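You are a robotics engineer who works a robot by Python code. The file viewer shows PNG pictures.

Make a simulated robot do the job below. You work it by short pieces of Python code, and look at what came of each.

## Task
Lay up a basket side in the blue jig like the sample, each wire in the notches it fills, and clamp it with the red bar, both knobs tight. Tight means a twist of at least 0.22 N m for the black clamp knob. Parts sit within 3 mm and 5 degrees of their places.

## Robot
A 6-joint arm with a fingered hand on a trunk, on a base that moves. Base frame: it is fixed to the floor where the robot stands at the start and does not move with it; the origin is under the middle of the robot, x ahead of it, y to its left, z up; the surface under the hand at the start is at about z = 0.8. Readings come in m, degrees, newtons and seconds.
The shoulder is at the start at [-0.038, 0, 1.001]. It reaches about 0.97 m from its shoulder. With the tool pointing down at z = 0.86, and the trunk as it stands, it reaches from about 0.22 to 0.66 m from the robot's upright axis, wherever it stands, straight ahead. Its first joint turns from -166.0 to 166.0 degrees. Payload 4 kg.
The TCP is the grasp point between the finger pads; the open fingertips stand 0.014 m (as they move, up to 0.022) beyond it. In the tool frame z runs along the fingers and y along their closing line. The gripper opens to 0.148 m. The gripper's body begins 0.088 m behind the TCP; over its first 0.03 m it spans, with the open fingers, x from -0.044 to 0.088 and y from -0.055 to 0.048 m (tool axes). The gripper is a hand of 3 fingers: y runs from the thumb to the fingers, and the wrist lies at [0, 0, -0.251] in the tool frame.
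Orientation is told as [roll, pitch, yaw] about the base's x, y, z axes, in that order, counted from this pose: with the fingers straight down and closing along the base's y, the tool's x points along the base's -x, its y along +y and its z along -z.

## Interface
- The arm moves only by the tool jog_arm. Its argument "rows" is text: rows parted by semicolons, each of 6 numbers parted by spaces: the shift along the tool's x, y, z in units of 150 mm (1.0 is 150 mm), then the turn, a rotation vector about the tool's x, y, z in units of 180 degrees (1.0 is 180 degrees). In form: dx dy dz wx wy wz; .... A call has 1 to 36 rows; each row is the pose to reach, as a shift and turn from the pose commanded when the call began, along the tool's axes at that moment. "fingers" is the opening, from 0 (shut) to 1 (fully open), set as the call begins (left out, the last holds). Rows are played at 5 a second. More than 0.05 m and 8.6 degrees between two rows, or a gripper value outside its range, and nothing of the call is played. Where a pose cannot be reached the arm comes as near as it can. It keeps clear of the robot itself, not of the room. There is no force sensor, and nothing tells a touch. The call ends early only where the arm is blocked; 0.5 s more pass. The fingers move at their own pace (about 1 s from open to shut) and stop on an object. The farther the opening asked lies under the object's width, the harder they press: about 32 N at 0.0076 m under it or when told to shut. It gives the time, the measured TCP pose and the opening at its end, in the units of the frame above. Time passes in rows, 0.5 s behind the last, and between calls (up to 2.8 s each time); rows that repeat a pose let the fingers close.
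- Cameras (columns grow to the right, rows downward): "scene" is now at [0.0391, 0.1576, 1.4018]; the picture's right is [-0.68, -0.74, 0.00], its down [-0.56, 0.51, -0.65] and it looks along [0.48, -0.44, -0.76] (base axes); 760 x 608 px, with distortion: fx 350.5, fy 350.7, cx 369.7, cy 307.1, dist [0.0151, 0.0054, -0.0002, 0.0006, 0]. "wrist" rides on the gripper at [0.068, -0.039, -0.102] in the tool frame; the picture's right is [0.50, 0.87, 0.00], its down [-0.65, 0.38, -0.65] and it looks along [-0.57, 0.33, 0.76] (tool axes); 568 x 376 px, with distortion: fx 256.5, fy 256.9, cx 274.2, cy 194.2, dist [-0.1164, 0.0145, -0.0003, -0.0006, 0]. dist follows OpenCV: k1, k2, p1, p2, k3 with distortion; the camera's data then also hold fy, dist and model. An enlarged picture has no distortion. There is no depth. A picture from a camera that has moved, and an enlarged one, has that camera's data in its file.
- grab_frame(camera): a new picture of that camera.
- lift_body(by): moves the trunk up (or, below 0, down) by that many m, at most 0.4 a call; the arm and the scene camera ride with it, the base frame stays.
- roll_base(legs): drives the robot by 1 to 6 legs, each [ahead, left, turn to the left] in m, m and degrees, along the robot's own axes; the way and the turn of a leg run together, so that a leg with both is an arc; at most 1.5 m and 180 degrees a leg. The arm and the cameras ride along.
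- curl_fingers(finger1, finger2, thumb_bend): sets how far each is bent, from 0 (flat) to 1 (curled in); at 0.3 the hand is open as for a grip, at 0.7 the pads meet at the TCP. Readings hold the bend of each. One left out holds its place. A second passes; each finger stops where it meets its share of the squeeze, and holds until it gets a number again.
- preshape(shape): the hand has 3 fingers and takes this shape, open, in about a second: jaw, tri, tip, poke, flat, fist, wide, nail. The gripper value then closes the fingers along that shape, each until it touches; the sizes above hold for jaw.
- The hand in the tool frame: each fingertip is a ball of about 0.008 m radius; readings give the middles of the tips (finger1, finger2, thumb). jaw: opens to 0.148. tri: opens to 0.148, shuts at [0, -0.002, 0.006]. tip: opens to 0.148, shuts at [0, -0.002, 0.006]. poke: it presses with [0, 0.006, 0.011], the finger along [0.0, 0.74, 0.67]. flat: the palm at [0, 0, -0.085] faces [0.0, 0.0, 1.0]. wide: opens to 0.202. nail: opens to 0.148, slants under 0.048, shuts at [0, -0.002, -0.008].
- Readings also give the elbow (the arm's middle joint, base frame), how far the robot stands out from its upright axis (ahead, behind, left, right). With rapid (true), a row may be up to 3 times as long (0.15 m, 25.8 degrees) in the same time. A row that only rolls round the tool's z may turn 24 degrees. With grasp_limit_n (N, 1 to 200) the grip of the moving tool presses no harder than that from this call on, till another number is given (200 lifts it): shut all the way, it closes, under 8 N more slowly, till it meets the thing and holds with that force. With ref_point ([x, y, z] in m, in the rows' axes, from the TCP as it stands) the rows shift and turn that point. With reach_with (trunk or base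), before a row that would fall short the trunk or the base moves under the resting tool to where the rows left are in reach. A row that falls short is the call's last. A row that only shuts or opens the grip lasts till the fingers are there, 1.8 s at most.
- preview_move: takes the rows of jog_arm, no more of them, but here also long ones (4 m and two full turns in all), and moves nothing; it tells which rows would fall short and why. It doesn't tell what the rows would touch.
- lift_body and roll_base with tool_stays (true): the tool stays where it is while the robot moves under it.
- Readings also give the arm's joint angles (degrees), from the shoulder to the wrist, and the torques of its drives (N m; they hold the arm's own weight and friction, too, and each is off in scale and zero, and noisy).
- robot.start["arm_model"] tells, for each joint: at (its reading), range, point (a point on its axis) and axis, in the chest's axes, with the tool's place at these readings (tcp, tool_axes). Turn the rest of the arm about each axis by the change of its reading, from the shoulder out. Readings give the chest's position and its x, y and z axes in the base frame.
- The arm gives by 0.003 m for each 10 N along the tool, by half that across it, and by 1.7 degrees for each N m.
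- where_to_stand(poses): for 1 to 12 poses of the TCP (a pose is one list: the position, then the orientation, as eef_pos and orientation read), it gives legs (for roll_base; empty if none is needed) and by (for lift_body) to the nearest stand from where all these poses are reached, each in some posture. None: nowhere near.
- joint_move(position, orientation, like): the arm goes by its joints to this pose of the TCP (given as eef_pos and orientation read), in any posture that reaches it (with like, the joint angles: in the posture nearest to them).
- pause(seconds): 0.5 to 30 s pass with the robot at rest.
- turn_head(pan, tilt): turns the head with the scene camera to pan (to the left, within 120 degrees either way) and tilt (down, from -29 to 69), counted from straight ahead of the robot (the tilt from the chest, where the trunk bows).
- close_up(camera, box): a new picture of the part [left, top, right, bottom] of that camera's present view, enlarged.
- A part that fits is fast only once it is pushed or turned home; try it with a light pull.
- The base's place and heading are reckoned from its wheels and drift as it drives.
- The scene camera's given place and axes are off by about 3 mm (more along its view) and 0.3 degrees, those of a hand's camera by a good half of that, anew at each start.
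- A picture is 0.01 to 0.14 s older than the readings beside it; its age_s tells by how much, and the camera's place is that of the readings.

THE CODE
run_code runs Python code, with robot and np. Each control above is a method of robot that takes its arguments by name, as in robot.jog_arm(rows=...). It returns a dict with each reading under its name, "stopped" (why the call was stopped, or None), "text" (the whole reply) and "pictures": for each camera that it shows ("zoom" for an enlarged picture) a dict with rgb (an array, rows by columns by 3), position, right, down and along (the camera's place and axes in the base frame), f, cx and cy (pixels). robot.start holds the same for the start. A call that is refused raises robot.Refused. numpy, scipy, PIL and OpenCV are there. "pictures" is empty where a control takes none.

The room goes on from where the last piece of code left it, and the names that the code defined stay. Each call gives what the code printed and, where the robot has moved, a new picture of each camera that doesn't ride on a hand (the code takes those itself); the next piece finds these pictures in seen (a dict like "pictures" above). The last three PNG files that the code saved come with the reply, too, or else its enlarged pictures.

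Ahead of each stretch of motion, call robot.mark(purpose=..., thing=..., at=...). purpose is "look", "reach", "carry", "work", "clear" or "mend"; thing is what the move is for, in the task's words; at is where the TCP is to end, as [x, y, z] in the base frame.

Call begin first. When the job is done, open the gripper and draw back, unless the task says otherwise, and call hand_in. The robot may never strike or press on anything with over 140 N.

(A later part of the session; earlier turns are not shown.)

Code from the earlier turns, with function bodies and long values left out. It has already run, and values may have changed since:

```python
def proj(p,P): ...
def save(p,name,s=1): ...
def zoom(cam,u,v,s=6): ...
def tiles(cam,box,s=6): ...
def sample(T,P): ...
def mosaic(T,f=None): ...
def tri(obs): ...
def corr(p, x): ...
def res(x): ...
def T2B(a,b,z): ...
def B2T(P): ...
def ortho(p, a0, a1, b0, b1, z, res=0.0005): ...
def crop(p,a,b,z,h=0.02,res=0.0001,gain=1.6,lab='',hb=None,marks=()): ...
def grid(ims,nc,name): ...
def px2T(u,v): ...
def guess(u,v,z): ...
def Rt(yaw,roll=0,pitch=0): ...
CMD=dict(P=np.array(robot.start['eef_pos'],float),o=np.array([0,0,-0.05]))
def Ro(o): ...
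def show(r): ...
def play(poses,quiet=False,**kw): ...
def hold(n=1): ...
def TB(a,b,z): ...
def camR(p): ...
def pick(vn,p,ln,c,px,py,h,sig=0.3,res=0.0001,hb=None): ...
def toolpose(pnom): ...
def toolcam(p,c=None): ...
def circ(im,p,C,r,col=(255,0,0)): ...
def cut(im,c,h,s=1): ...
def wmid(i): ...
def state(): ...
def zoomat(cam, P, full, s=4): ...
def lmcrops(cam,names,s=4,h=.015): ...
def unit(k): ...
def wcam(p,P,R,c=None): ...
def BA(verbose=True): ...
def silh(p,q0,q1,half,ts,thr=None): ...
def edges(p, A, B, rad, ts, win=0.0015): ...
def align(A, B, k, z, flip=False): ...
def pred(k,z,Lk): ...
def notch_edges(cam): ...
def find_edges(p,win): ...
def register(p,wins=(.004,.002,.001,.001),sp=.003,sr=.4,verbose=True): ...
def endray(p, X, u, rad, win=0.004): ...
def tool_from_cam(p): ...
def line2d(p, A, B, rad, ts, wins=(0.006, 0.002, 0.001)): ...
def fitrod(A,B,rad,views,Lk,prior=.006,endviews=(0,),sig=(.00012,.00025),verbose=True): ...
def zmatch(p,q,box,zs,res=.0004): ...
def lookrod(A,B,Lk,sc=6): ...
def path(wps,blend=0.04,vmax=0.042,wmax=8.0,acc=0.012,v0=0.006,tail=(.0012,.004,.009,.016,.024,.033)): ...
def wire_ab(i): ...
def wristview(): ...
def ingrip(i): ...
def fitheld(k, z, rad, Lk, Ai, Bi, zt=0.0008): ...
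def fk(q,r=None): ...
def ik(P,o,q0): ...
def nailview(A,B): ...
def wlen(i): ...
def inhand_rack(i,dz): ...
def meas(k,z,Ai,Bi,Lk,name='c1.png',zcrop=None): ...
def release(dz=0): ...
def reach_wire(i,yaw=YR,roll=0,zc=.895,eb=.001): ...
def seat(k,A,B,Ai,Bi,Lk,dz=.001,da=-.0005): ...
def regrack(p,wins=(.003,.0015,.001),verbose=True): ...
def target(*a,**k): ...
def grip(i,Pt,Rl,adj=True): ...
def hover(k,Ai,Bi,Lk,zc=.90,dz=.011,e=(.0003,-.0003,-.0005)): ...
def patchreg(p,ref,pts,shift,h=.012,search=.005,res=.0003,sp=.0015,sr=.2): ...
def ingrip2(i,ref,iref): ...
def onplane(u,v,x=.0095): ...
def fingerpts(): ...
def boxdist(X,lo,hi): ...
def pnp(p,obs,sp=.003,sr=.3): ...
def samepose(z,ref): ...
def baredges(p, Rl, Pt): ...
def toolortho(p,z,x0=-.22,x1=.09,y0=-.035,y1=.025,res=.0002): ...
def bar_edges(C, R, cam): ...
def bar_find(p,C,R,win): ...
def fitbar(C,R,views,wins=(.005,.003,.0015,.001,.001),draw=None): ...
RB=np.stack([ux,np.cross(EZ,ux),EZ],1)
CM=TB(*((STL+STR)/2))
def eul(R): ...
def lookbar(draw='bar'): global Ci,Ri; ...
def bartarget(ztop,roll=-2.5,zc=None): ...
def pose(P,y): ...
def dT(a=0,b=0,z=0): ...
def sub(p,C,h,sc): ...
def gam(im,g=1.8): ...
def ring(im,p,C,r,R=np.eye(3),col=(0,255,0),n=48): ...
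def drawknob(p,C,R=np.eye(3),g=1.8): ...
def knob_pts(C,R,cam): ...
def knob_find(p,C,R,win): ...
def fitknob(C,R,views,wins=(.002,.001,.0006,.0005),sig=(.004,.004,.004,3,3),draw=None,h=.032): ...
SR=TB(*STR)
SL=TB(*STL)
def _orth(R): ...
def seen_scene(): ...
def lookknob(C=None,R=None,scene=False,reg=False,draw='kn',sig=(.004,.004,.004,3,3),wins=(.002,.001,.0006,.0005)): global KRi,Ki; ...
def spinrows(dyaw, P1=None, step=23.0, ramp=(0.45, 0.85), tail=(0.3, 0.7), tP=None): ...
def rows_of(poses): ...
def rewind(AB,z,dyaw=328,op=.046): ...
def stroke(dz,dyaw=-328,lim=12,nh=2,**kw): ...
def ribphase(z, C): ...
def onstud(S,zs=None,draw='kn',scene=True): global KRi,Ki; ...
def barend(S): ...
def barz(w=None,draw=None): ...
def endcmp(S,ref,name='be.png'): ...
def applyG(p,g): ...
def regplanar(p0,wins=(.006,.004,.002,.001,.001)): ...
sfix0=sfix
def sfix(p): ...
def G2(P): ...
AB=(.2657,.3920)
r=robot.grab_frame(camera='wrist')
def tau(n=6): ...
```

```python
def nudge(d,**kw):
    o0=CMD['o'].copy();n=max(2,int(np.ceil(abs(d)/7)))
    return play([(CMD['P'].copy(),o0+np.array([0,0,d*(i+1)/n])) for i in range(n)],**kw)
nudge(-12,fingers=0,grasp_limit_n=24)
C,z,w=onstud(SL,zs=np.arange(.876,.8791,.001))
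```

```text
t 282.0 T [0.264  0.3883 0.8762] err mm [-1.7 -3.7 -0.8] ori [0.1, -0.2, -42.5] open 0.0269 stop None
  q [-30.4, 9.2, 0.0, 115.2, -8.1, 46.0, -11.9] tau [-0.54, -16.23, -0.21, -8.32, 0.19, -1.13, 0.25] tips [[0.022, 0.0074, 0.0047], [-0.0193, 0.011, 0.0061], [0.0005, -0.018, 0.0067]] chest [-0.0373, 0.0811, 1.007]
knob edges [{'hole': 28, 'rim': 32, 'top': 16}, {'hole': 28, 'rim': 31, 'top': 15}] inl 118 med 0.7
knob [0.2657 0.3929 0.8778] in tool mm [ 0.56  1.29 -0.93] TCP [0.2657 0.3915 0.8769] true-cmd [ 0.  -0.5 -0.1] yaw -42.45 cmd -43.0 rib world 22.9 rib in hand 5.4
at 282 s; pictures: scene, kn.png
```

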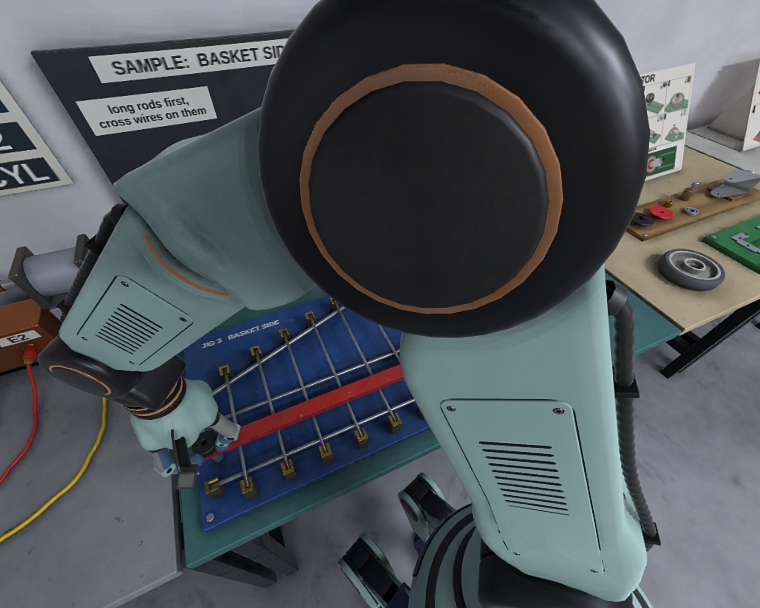

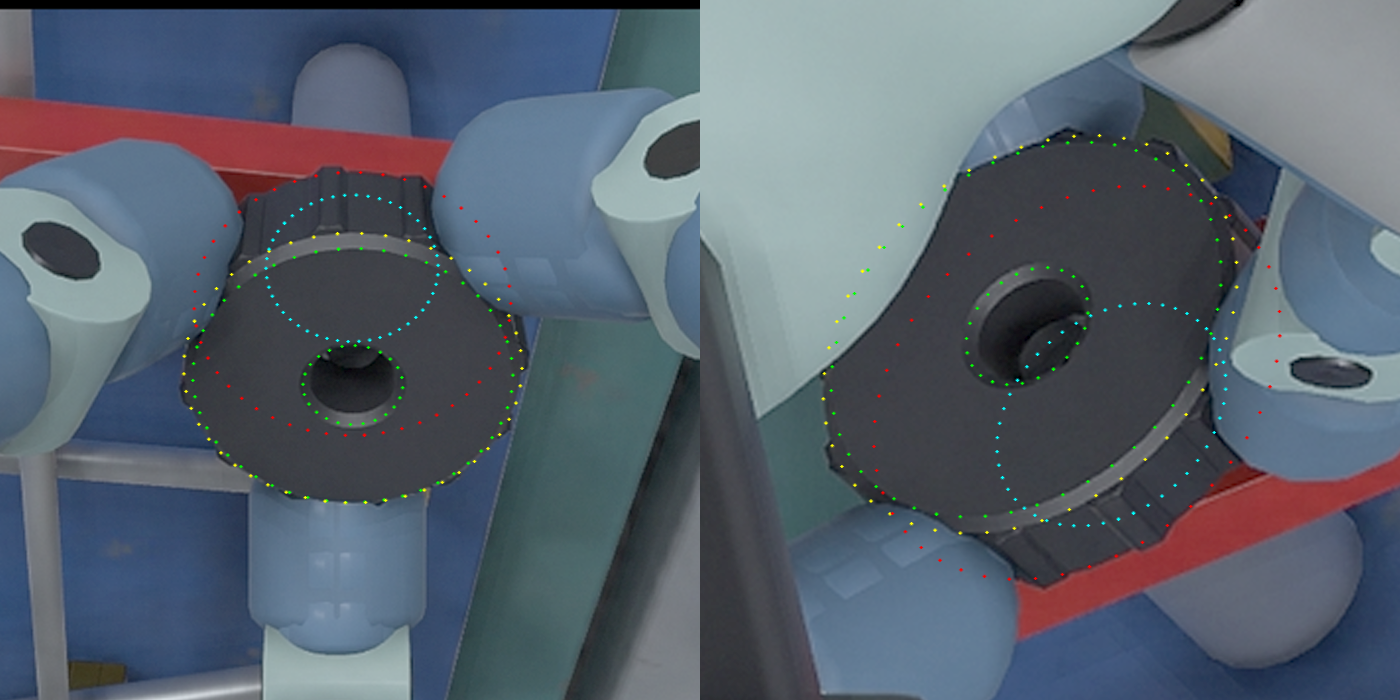

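```python
nudge(-25)
C,z,w=onstud(SL,zs=np.arange(.876,.8791,.001))
```

```text
t 283.5 T [0.2627 0.3896 0.8767] err mm [-3.  -2.4 -0.3] ori [0.1, -0.2, -67.3] open 0.0269 stop None
  q [-30.4, 9.3, 0.0, 115.2, -8.0, 46.0, 12.9] tau [1.17, -16.74, -0.06, -8.53, -0.53, -1.11, 0.31] tips [[0.0205, 0.0075, 0.0047], [-0.0195, 0.0096, 0.0066], [-0.0005, -0.0183, 0.0051]] chest [-0.0372, 0.0816, 1.0062]
knob edges [{'hole': 28, 'rim': 36, 'top': 13}, {'hole': 13, 'rim': 25, 'top': 11}] inl 78 med 1.18
knob [0.266  0.393  0.8774] in tool mm [-0.09  1.46 -0.46] TCP [0.2648 0.3921 0.877 ] true-cmd [-0.9  0.1 -0. ] yaw -67.13 cmd -68.0 rib world 28.6 rib in hand 5.7
at 283 s; pictures: scene, kn.png
```

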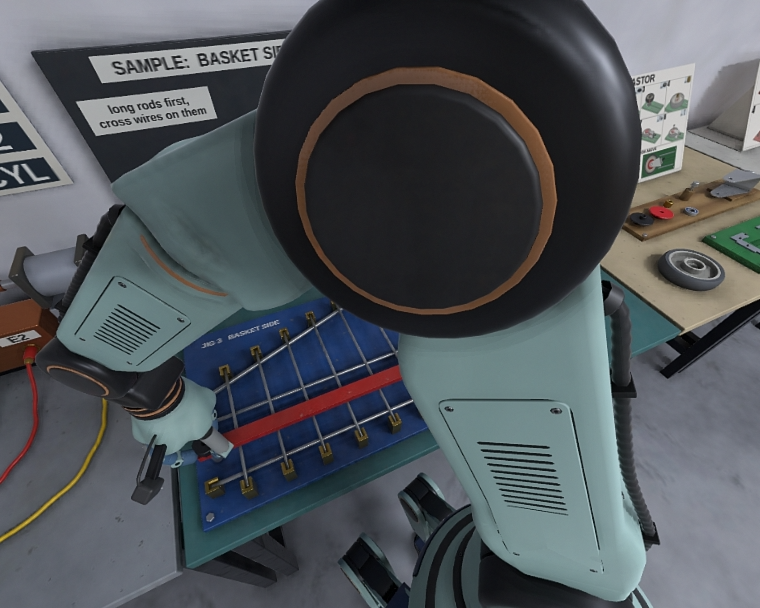

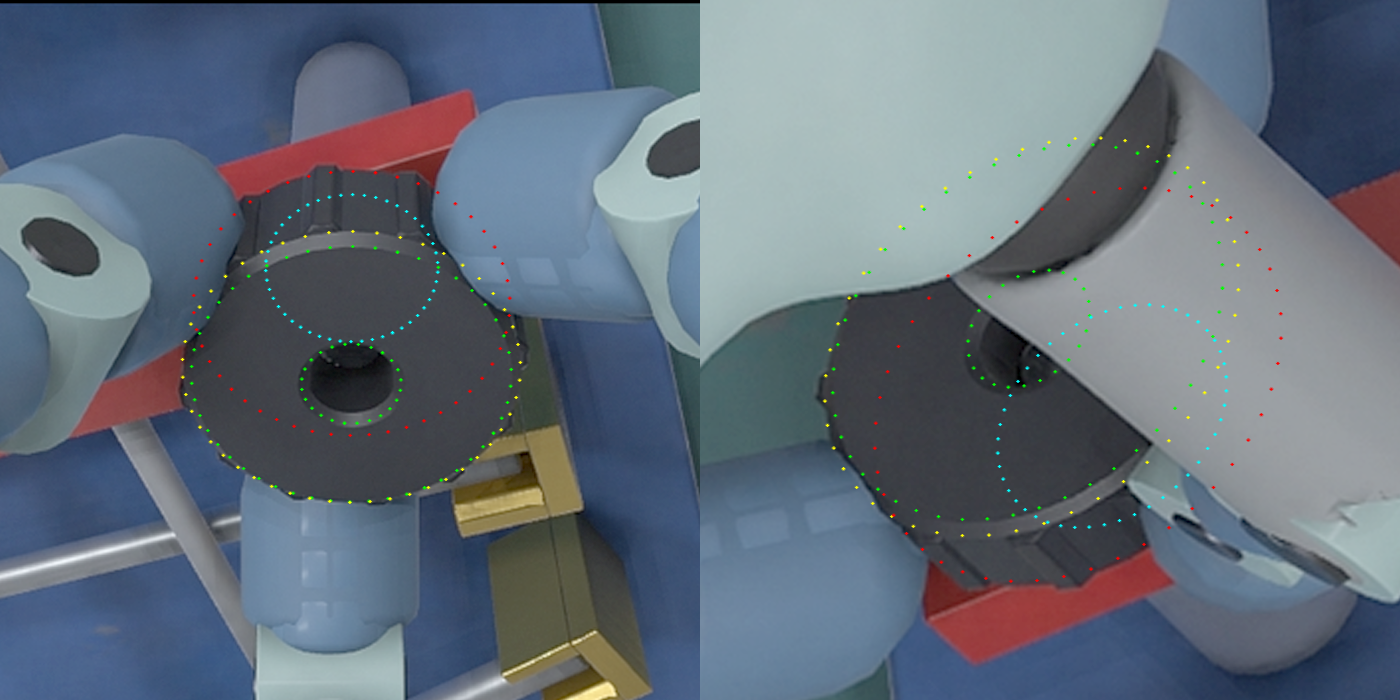

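```python
nudge(-35)
C,z,w=onstud(SL,zs=np.arange(.876,.8791,.001))
```

```text
t 284.9 T [0.2648 0.3883 0.8771] err mm [-0.9 -3.7  0.1] ori [-0.2, -0.1, -102.0] open 0.0263 stop None
  q [-30.1, 9.5, 0.0, 114.7, -7.6, 46.5, 46.9] tau [-0.32, -15.65, -0.22, -7.5, 0.4, -0.69, 0.39] tips [[0.0124, 0.0186, 0.0034], [-0.0154, 0.0126, 0.0051], [0.0002, -0.0199, 0.0058]] chest [-0.0368, 0.0813, 1.0062]
knob edges [{'hole': 28, 'rim': 32, 'top': 10}, {'hole': 27, 'rim': 24, 'top': 10}] inl 93 med 1.02
knob [0.2658 0.3929 0.8774] in tool mm [ 2.26 -0.7  -0.34] TCP [0.2668 0.3908 0.877 ] true-cmd [ 1.1 -1.2  0. ] yaw -101.86 cmd -103.0 rib world 12.6 rib in hand 24.5
at 285 s; pictures: scene, kn.png
```

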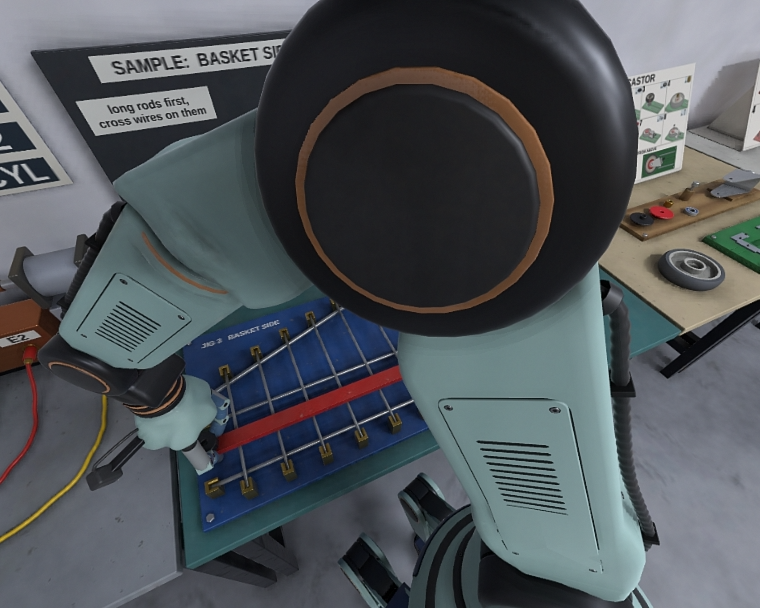

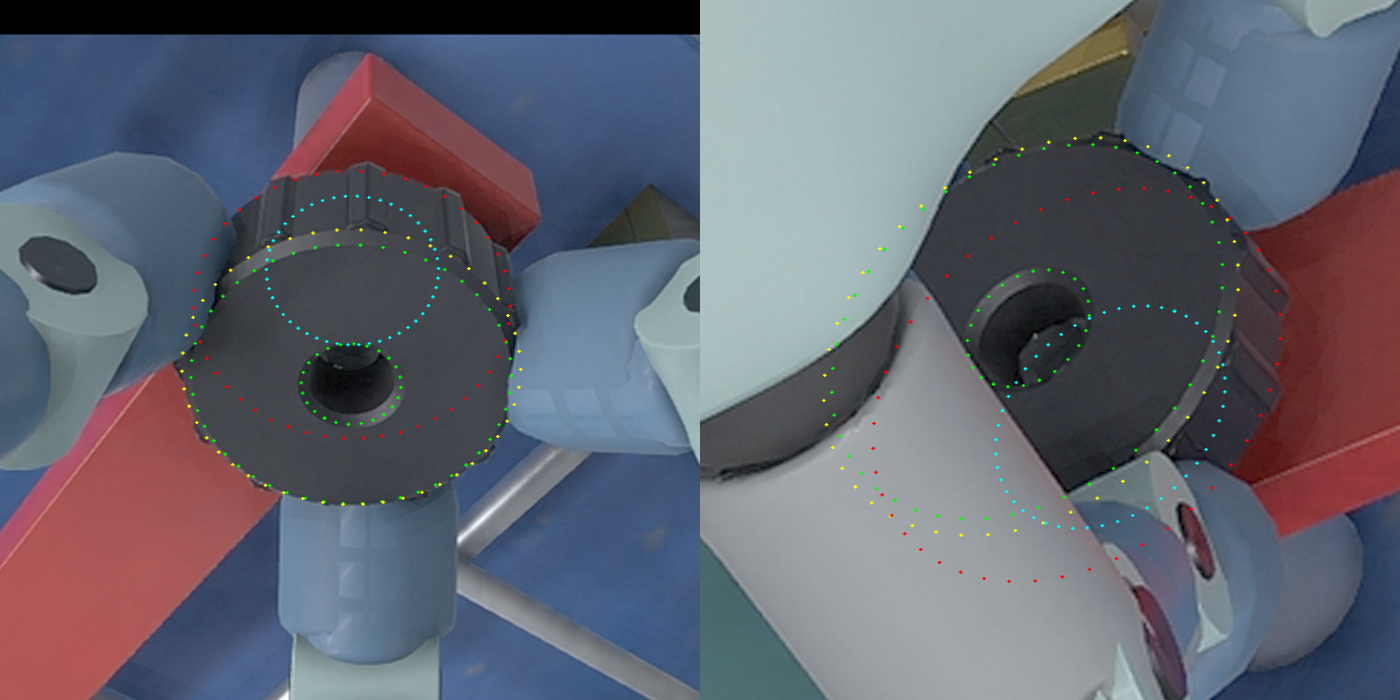

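```python
print(ik(SR+[0,0,.007],[0,0,-60],[30,-8,0,138,8,40,-70]).round(1))
P0=CMD['P'].copy();y0=CMD['o'][2]
Pr=TB(.2654,.0116,.8775)
poses=[(P0+[0,0,.0003],CMD['o'].copy())]+path([(P0+[0,0,.04],y0+3),(Pr+[0,0,.04],-58),(Pr+[0,0,.022],-55)],blend=[.022,.017],acc=.008,v0=.004)
for p_,o_ in poses: print(B2T(p_),o_.round(1))
pv=robot.preview_move(rows=rows_of(poses+[(Pr,poses[-1][1])]+[(Pr,np.array([0,0,y])) for y in (-100,-150,-200,-250)]))['text'];print(pv);assert 'every row is in reach' in pv
robot.mark(purpose='reach',thing='clamp knob',at=[float(x) for x in Pr])
play(poses,fingers=.056/.148)
w=register(wristview());Pt,Rl=tool_from_cam(w);print('TCP',B2T(Pt),'true-cmd',B2T(Pt-CMD['P'])*1e3);save(gam(w['rgb'],1.4),'w.png')
```

```text
[ 33.5  -6.7   0.  137.9   9.7  39.7 -70.5]
[0.2657 0.392  0.8773] [   0.    0. -103.]
[0.2657 0.392  0.8809] [   0.     0.  -102.7]
[0.2657 0.392  0.8924] [   0.     0.  -101.8]
[0.2657 0.3872 0.9107] [  0.    0.  -99.9]
[0.2657 0.3619 0.917 ] [  0.    0.  -96.7]
[0.2656 0.3272 0.9171] [  0.    0.  -92.8]
[0.2656 0.2866 0.9171] [  0.    0.  -88.4]
[0.2656 0.2461 0.9172] [  0.    0.  -83.9]
[0.2656 0.2056 0.9172] [  0.    0.  -79.4]
[0.2655 0.165  0.9173] [  0.    0.  -74.9]
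[0.2655 0.1245 0.9174] [  0.    0.  -70.5]
[0.2655 0.0839 0.9174] [  0.   0. -66.]
[0.2654 0.0521 0.9174] [  0.    0.  -62.5]
[0.2654 0.0289 0.9175] [  0.    0.  -59.9]
[0.2654 0.015  0.9123] [  0.    0.  -57.5]
[0.2654 0.0119 0.9045] [  0.    0.  -55.9]
[0.2654 0.0116 0.9007] [  0.    0.  -55.2]
[0.2654 0.0116 0.8995] [  0.   0. -55.]
every row is in reach
fingertips at the last pose, as now bent (base frame): [[0.242, -0.093, 0.874], [0.239, -0.065, 0.873], [0.275, -0.068, 0.872]]
t 289.8 T [0.2669 0.0111 0.9022] err mm [ 1.5 -0.5  2.7] ori [0.2, 0.3, -54.8] open 0.0571 stop None
  q [34.4, -9.3, 0.0, 135.9, 9.3, 44.5, -75.6] tau [0.8, -8.78, -0.3, -5.05, -0.08, -0.02, 0.08] tips [[0.031, 0.0183, 0.0048], [-0.0309, 0.0178, 0.0056], [-0.0001, -0.0362, 0.0055]] chest [-0.0369, 0.0819, 1.0059]
reg n 94 inl 84 notches 11 d mm [ 1.5  -0.78  1.8 ] deg [0.02 0.19 0.07] med 0.64
TCP [0.2673 0.012  0.9005] true-cmd [1.9103 0.3546 0.968 ]
at 290 s; pictures: scene, w.png
```

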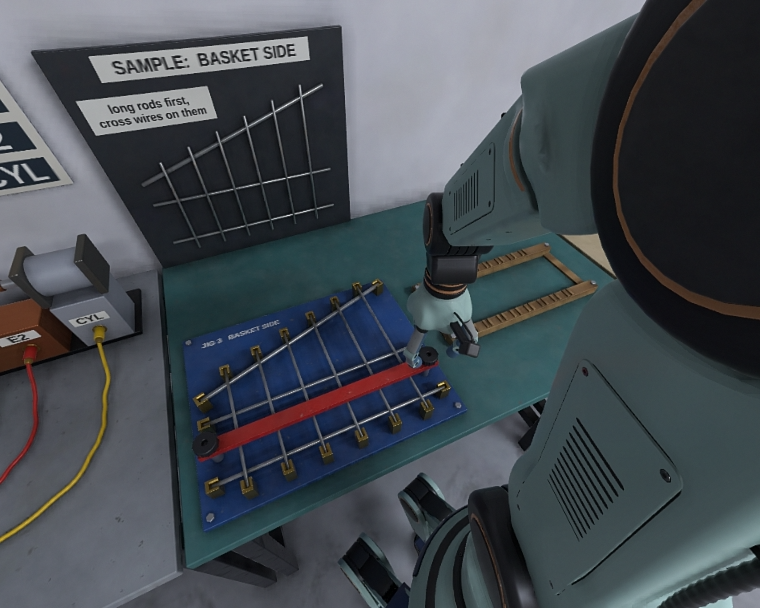

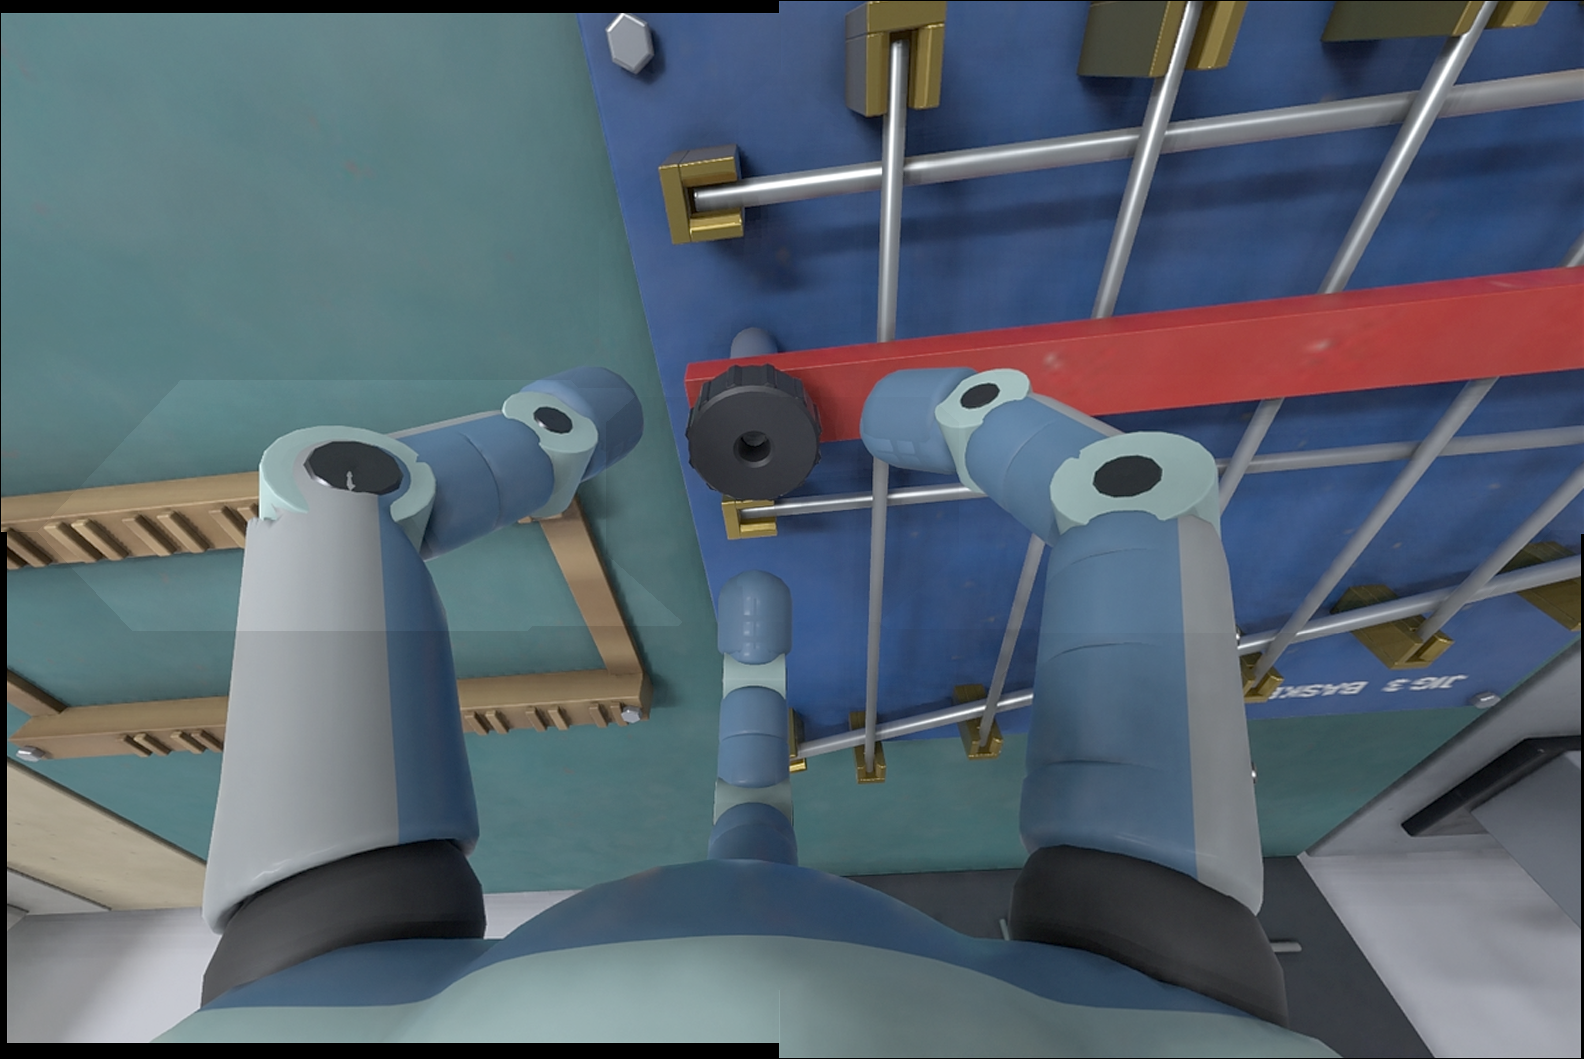

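```python
G=regplanar(sfix0(mosaic(tiles('scene',[160,280,450,530],4),1400)))
def sceneknob(S,draw=None):
    zs=sfix(zoom('scene',*proj(sfix(seen_scene()),S+[0,0,.005])[0],6))
    C,R=fitknob(np.r_[S[:2],.8773],np.eye(3),[zs],wins=(.001,.0007,.0005),sig=(.0002,.0002,.004,.3,.3),draw=draw)
    print('scene knob',B2T(C),'rib',round(ribphase(zs,C),1));return zs
ZL0=sceneknob(SL,'kl');ZR0=sceneknob(SR)
print('wrist rib R',ribphase(w,np.r_[SR[:2],.8773]))
Pr=TB(.2642,.0116,.8767)
play(path([(Pr,-55)],tail=(.0015,.005,.008,.01)),fingers=.046/.148)
robot.mark(purpose='work',thing='clamp knob',at=[float(x) for x in Pr])
o0=CMD['o'].copy()
play(hold(4)+[(Pr,o0+np.array([0,0,-d])) for d in (4,10,17,24,30)],fingers=0,grasp_limit_n=20)
C,z,w=onstud(SR,zs=np.arange(.876,.8791,.001))
```

```text
planar n 189 inl 183 med 0.25 g mm [0.92 0.49] deg 0.07
knob edges [{'hole': 28, 'rim': 56, 'top': 18}] inl 79 med 0.82
scene knob [0.2658 0.3929 0.8774] rib 15.2
knob edges [{'hole': 28, 'rim': 49, 'top': 13}] inl 67 med 0.75
scene knob [0.2652 0.0118 0.8772] rib 1.0
wrist rib R 19.643878489386793
t 291.2 T [0.2657 0.0105 0.8781] err mm [ 1.5 -1.1  1.4] ori [0.1, 0.2, -55.0] open 0.0459 stop None
  q [33.9, -6.3, 0.0, 137.7, 10.1, 39.7, -76.2] tau [0.33, -9.06, -0.41, -4.75, -0.01, 0.0, 0.09] tips [[0.0276, 0.0157, 0.0054], [-0.0268, 0.0149, 0.0057], [0.0004, -0.0309, 0.0058]] chest [-0.0369, 0.0819, 1.0059]
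t 293.9 T [0.2637 0.0116 0.8766] err mm [-0.5 -0.  -0.1] ori [-0.2, 0.0, -84.1] open 0.0267 stop None
  q [33.5, -6.4, 0.0, 137.9, 9.7, 39.5, -46.4] tau [1.41, -10.35, -0.03, -7.22, 0.19, -0.66, 0.37] tips [[0.0217, 0.0035, 0.0043], [-0.0145, 0.0158, 0.0045], [0.0001, -0.0216, 0.006]] chest [-0.037, 0.0821, 1.0059]
knob edges [{'hole': 27, 'rim': 39, 'top': 8}, {'hole': 14, 'rim': 24, 'top': 1}] inl 78 med 1.0
knob [0.2648 0.0123 0.8782] in tool mm [-0.03 -1.06 -1.93] TCP [0.2658 0.0128 0.8763] true-cmd [ 1.6  1.2 -0.4] yaw -84.11 cmd -85.0 rib world 16.6 rib in hand 10.7
at 294 s; pictures: scene, kl.png, kn.png
```

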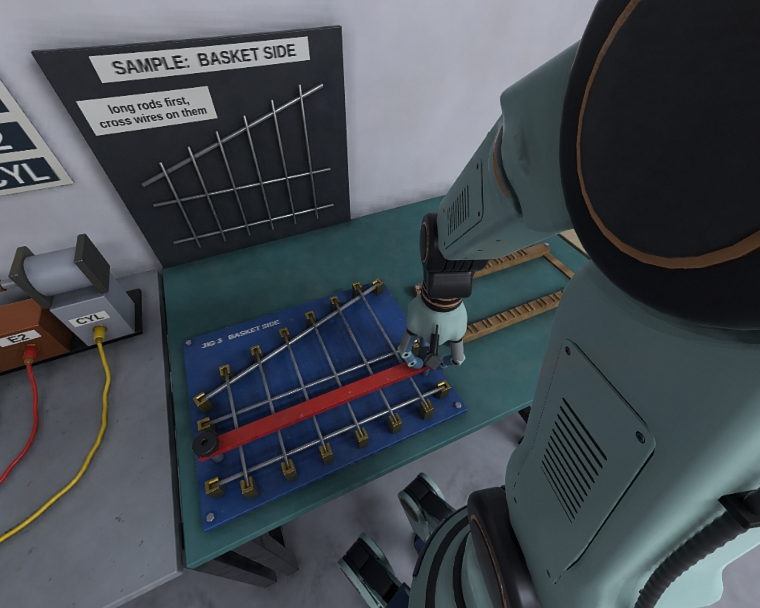

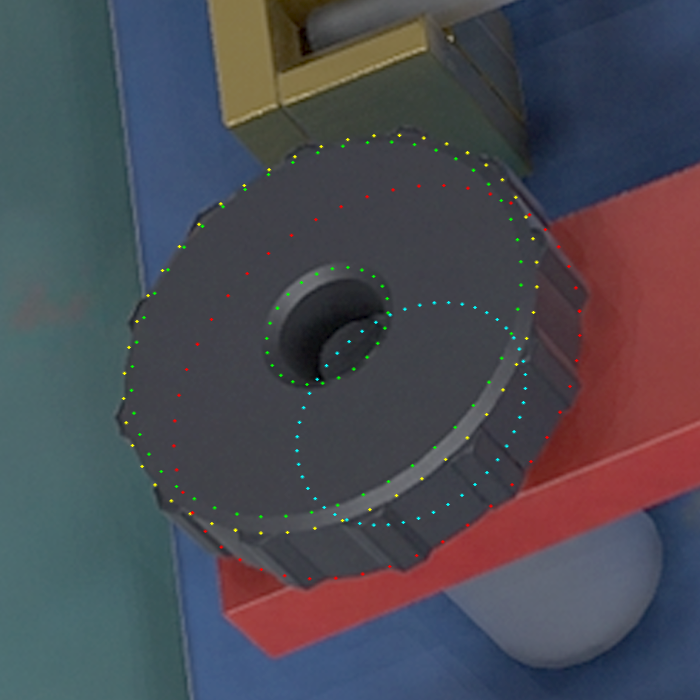

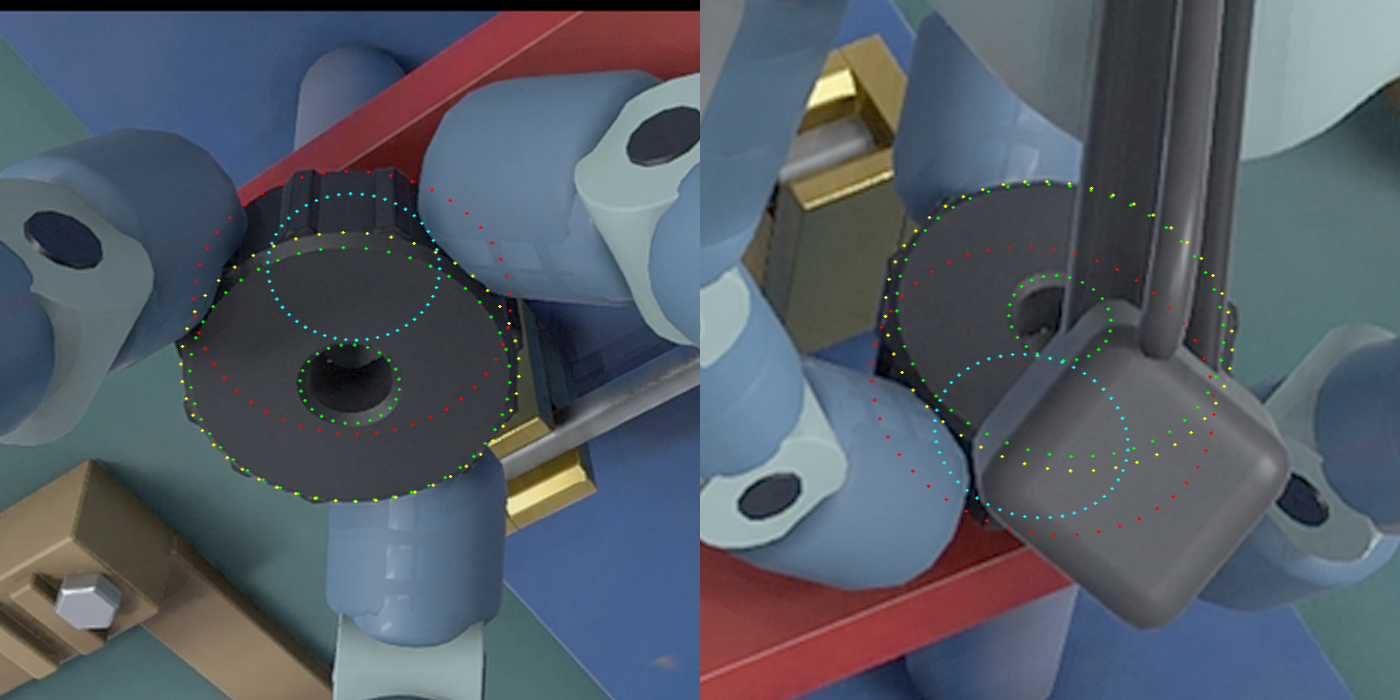

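```python
nudge(-15,fingers=0,grasp_limit_n=25)
C,z,w=onstud(SR,zs=np.arange(.876,.8791,.001),scene=False)
```

```text
t 295.0 T [0.2663 0.0122 0.8768] err mm [2.1 0.6 0.1] ori [-0.2, 0.0, -98.8] open 0.0279 stop None
  q [33.5, -6.4, 0.0, 137.8, 9.7, 39.6, -31.6] tau [3.16, -9.7, -0.4, -5.08, -0.44, 0.11, 0.5] tips [[0.0161, 0.0121, 0.0056], [-0.0143, 0.0144, 0.005], [0.0001, -0.0216, 0.006]] chest [-0.0365, 0.0813, 1.0075]
knob edges [{'hole': 28, 'rim': 40, 'top': 6}] inl 59 med 0.69
knob [0.2652 0.0122 0.8775] in tool mm [-0.46 -1.63 -1.29] TCP [0.2667 0.0129 0.8762] true-cmd [ 2.5  1.3 -0.5] yaw -98.78 cmd -100.0 rib world 9.0 rib in hand 17.8
at 295 s; pictures: scene, kn.png
```

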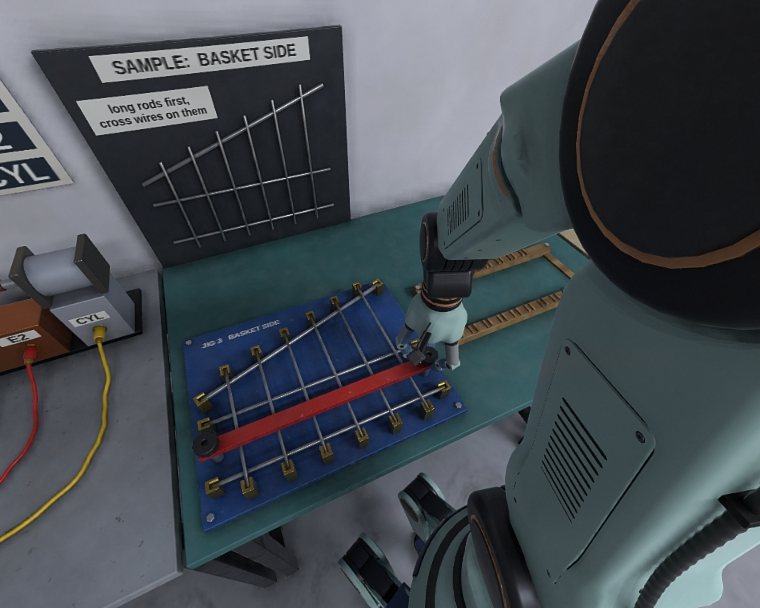

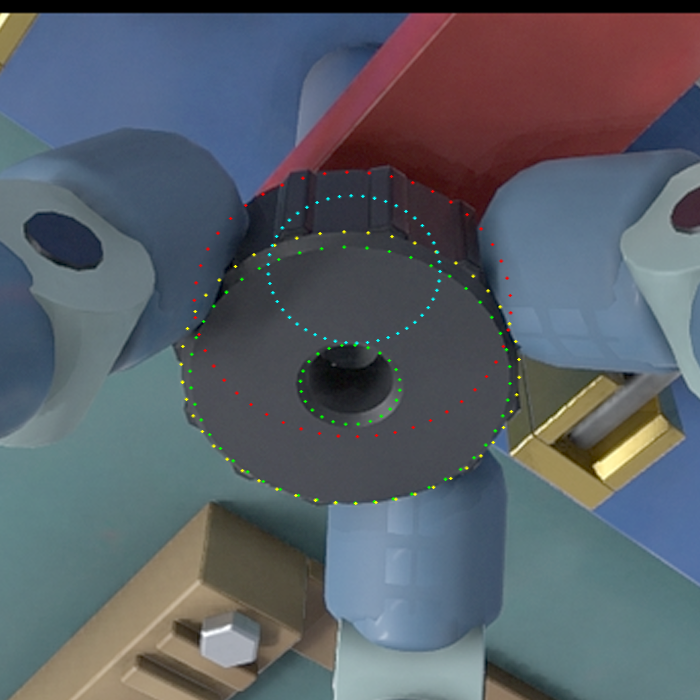

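```python
P0=CMD['P'].copy();y0=CMD['o'][2]
Pe=TB(.29,-.06,1.0)
poses=[(P0+[0,0,.0003],CMD['o'].copy())]+path([(P0+[0,0,.055],y0),(Pe,y0)],blend=.025,acc=.008,v0=.004)
pv=robot.preview_move(rows=rows_of(poses))['text'];print(pv);assert 'every row is in reach' in pv
robot.mark(purpose='clear',thing='clamp knob',at=[float(x) for x in Pe])
play(poses,fingers=.075/.148)
raw=sfix0(mosaic(tiles('scene',[160,260,480,540],5),1700));G=regplanar(raw);SF=register(applyG(raw,G))
im=ortho(SF,.14,.53,-.03,.44,.8415,.0003);save(gam(im,1.6),'o.png')
ZL1=sceneknob(SL);ZR1=sceneknob(SR)
w=register(wristview());save(gam(w['rgb'],1.4),'w.png')
try:
    Cb,Rb=fitbar(np.r_[CM[:2],.856],RB,[SF],wins=(.002,.001,.001))
except Exception as e: print(e)
```

```text
every row is in reach
fingertips at the last pose, as now bent (base frame): [[0.271, -0.137, 0.995], [0.269, -0.167, 0.995], [0.235, -0.147, 0.994]]
t 298.7 T [ 0.29   -0.0626  1.0017] err mm [-0.  -2.6  1.7] ori [-0.1, 0.0, -99.8] open 0.0749 stop None
  q [48.0, -9.8, 0.0, 118.9, 9.3, 63.6, -41.9] tau [0.24, -8.51, -0.46, -6.16, -0.07, 0.01, 0.08] tips [[0.0384, 0.0222, 0.0061], [-0.0396, 0.0229, 0.0058], [-0.0003, -0.0462, 0.0067]] chest [-0.0371, 0.0815, 1.0068]
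planar n 208 inl 202 med 0.25 g mm [1.01 0.57] deg 0.07
reg n 211 inl 205 notches 18 d mm [-0.09 -0.15  0.08] deg [-0.   -0.01  0.  ] med 0.24
knob edges [{'hole': 28, 'rim': 55, 'top': 19}] inl 78 med 0.83
scene knob [0.2657 0.3929 0.8775] rib 15.3
knob edges [{'hole': 28, 'rim': 52, 'top': 12}] inl 65 med 0.79
scene knob [0.2653 0.0119 0.8771] rib 6.7
reg n 40 inl 39 notches 5 d mm [-0.4  -2.58  0.68] deg [-0.15  0.28 -0.15] med 0.18
Residuals are not finite in the initial point.
at 299 s; pictures: scene, o.png, w.png
```

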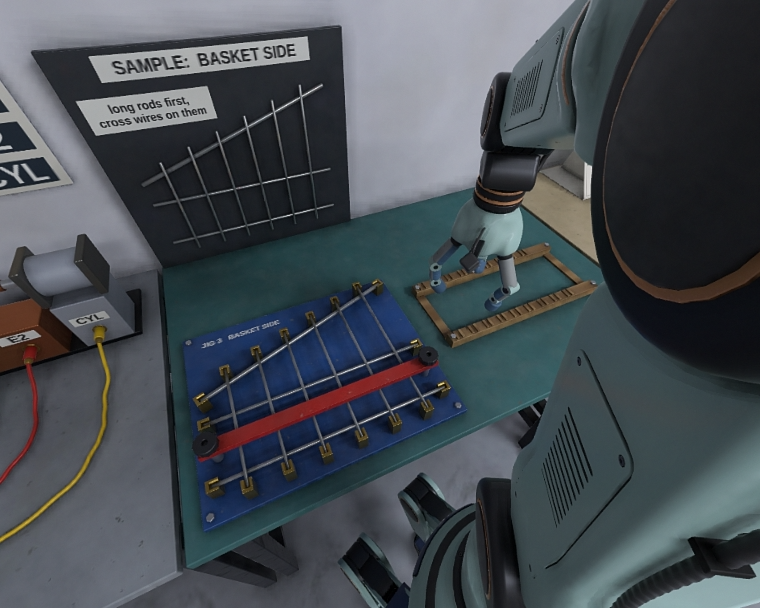

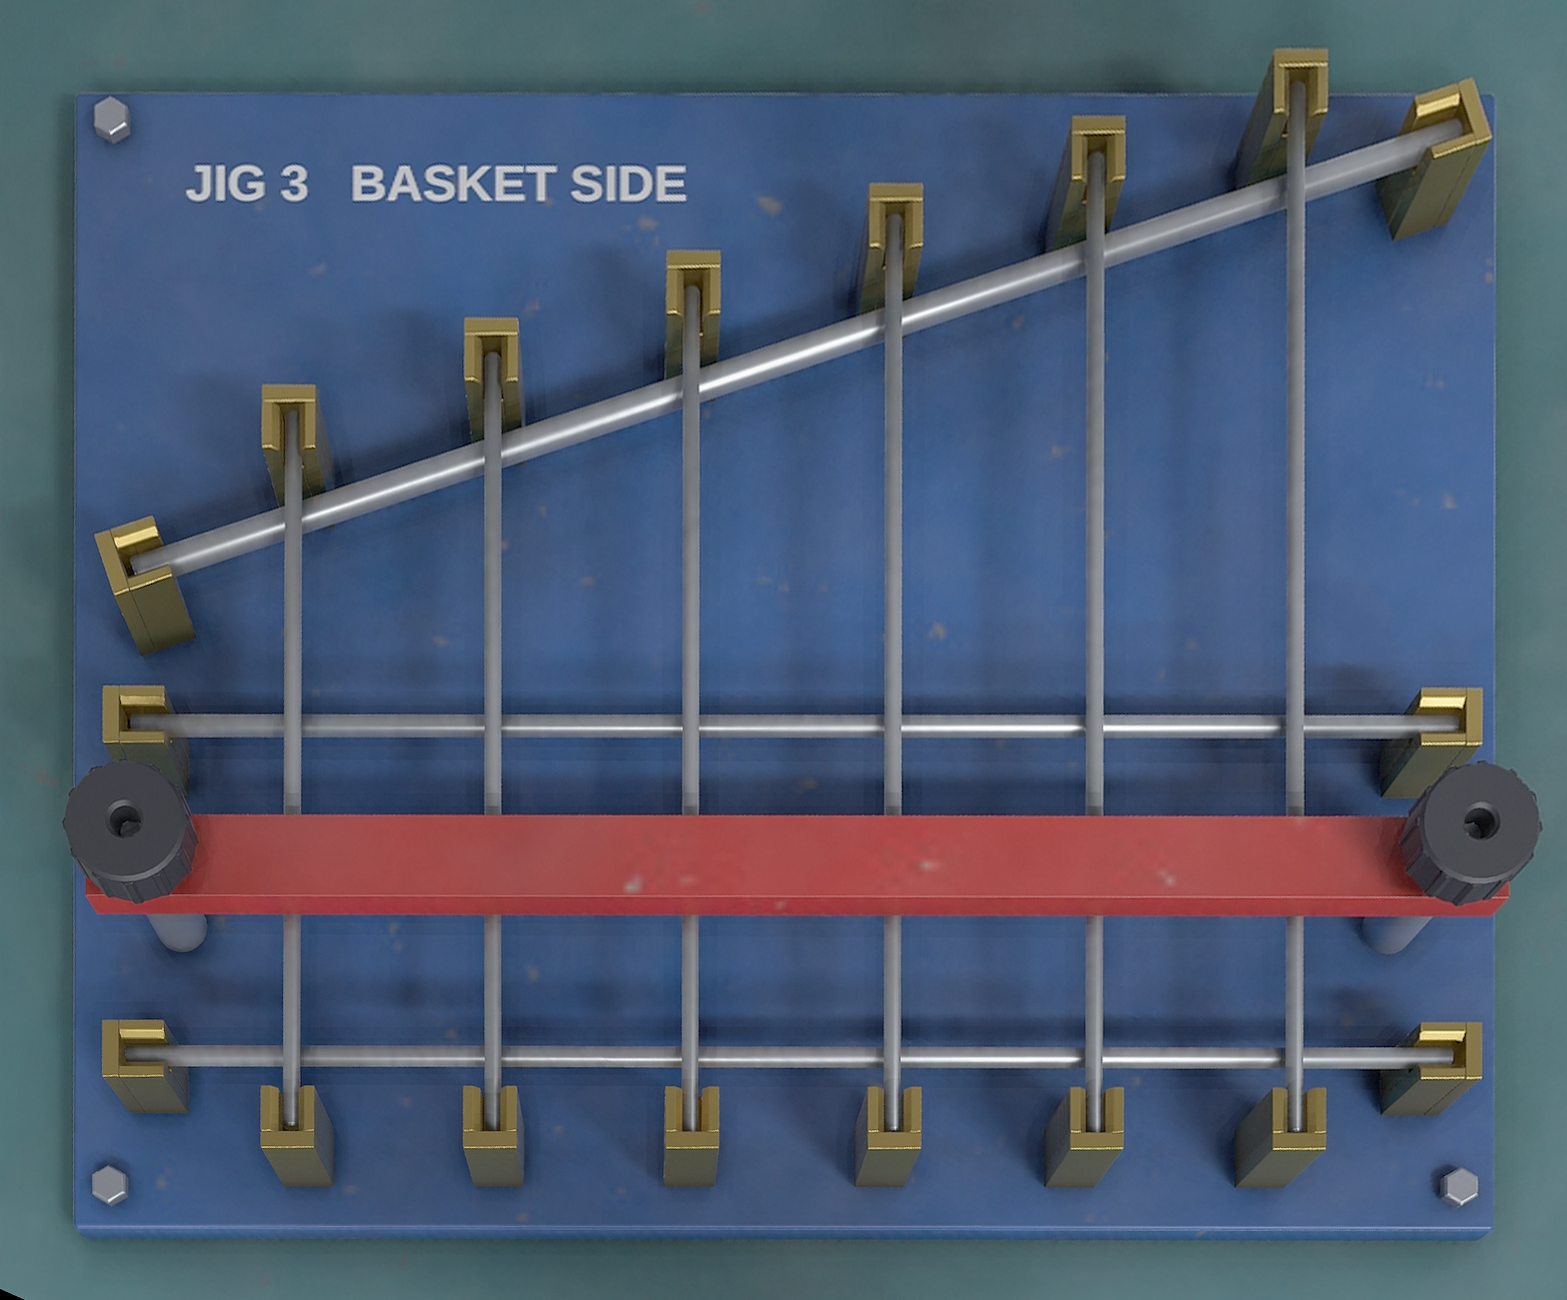

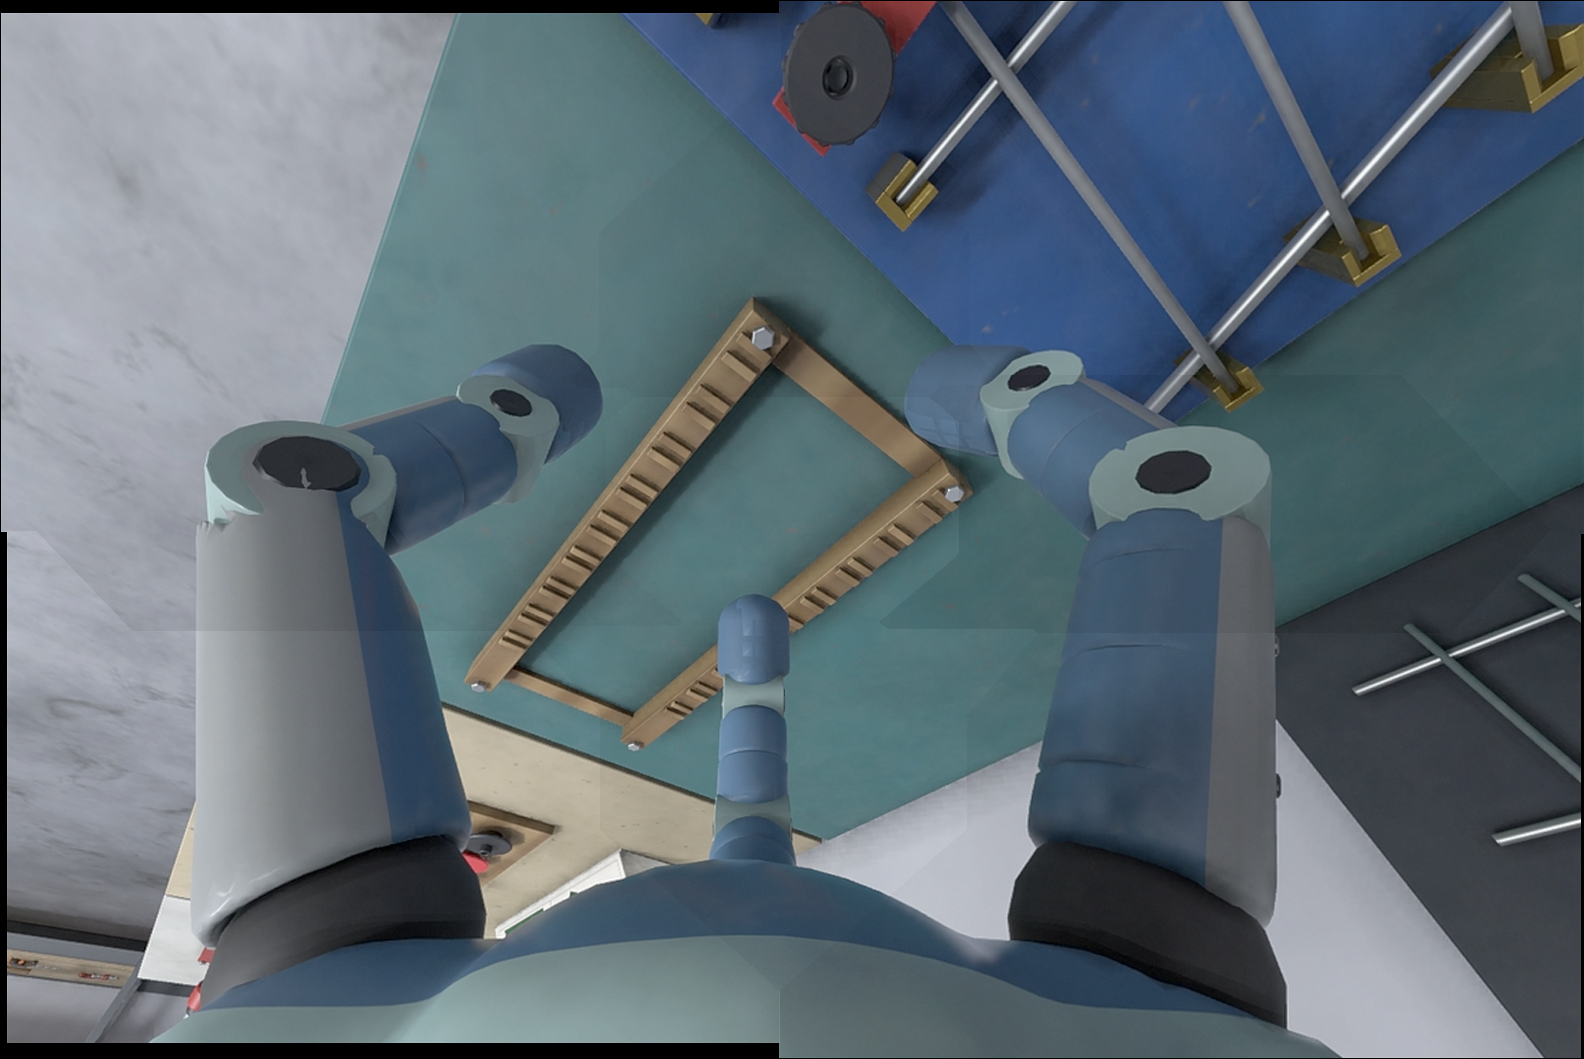

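Request:
hand_in()

```text
Handed in.
```

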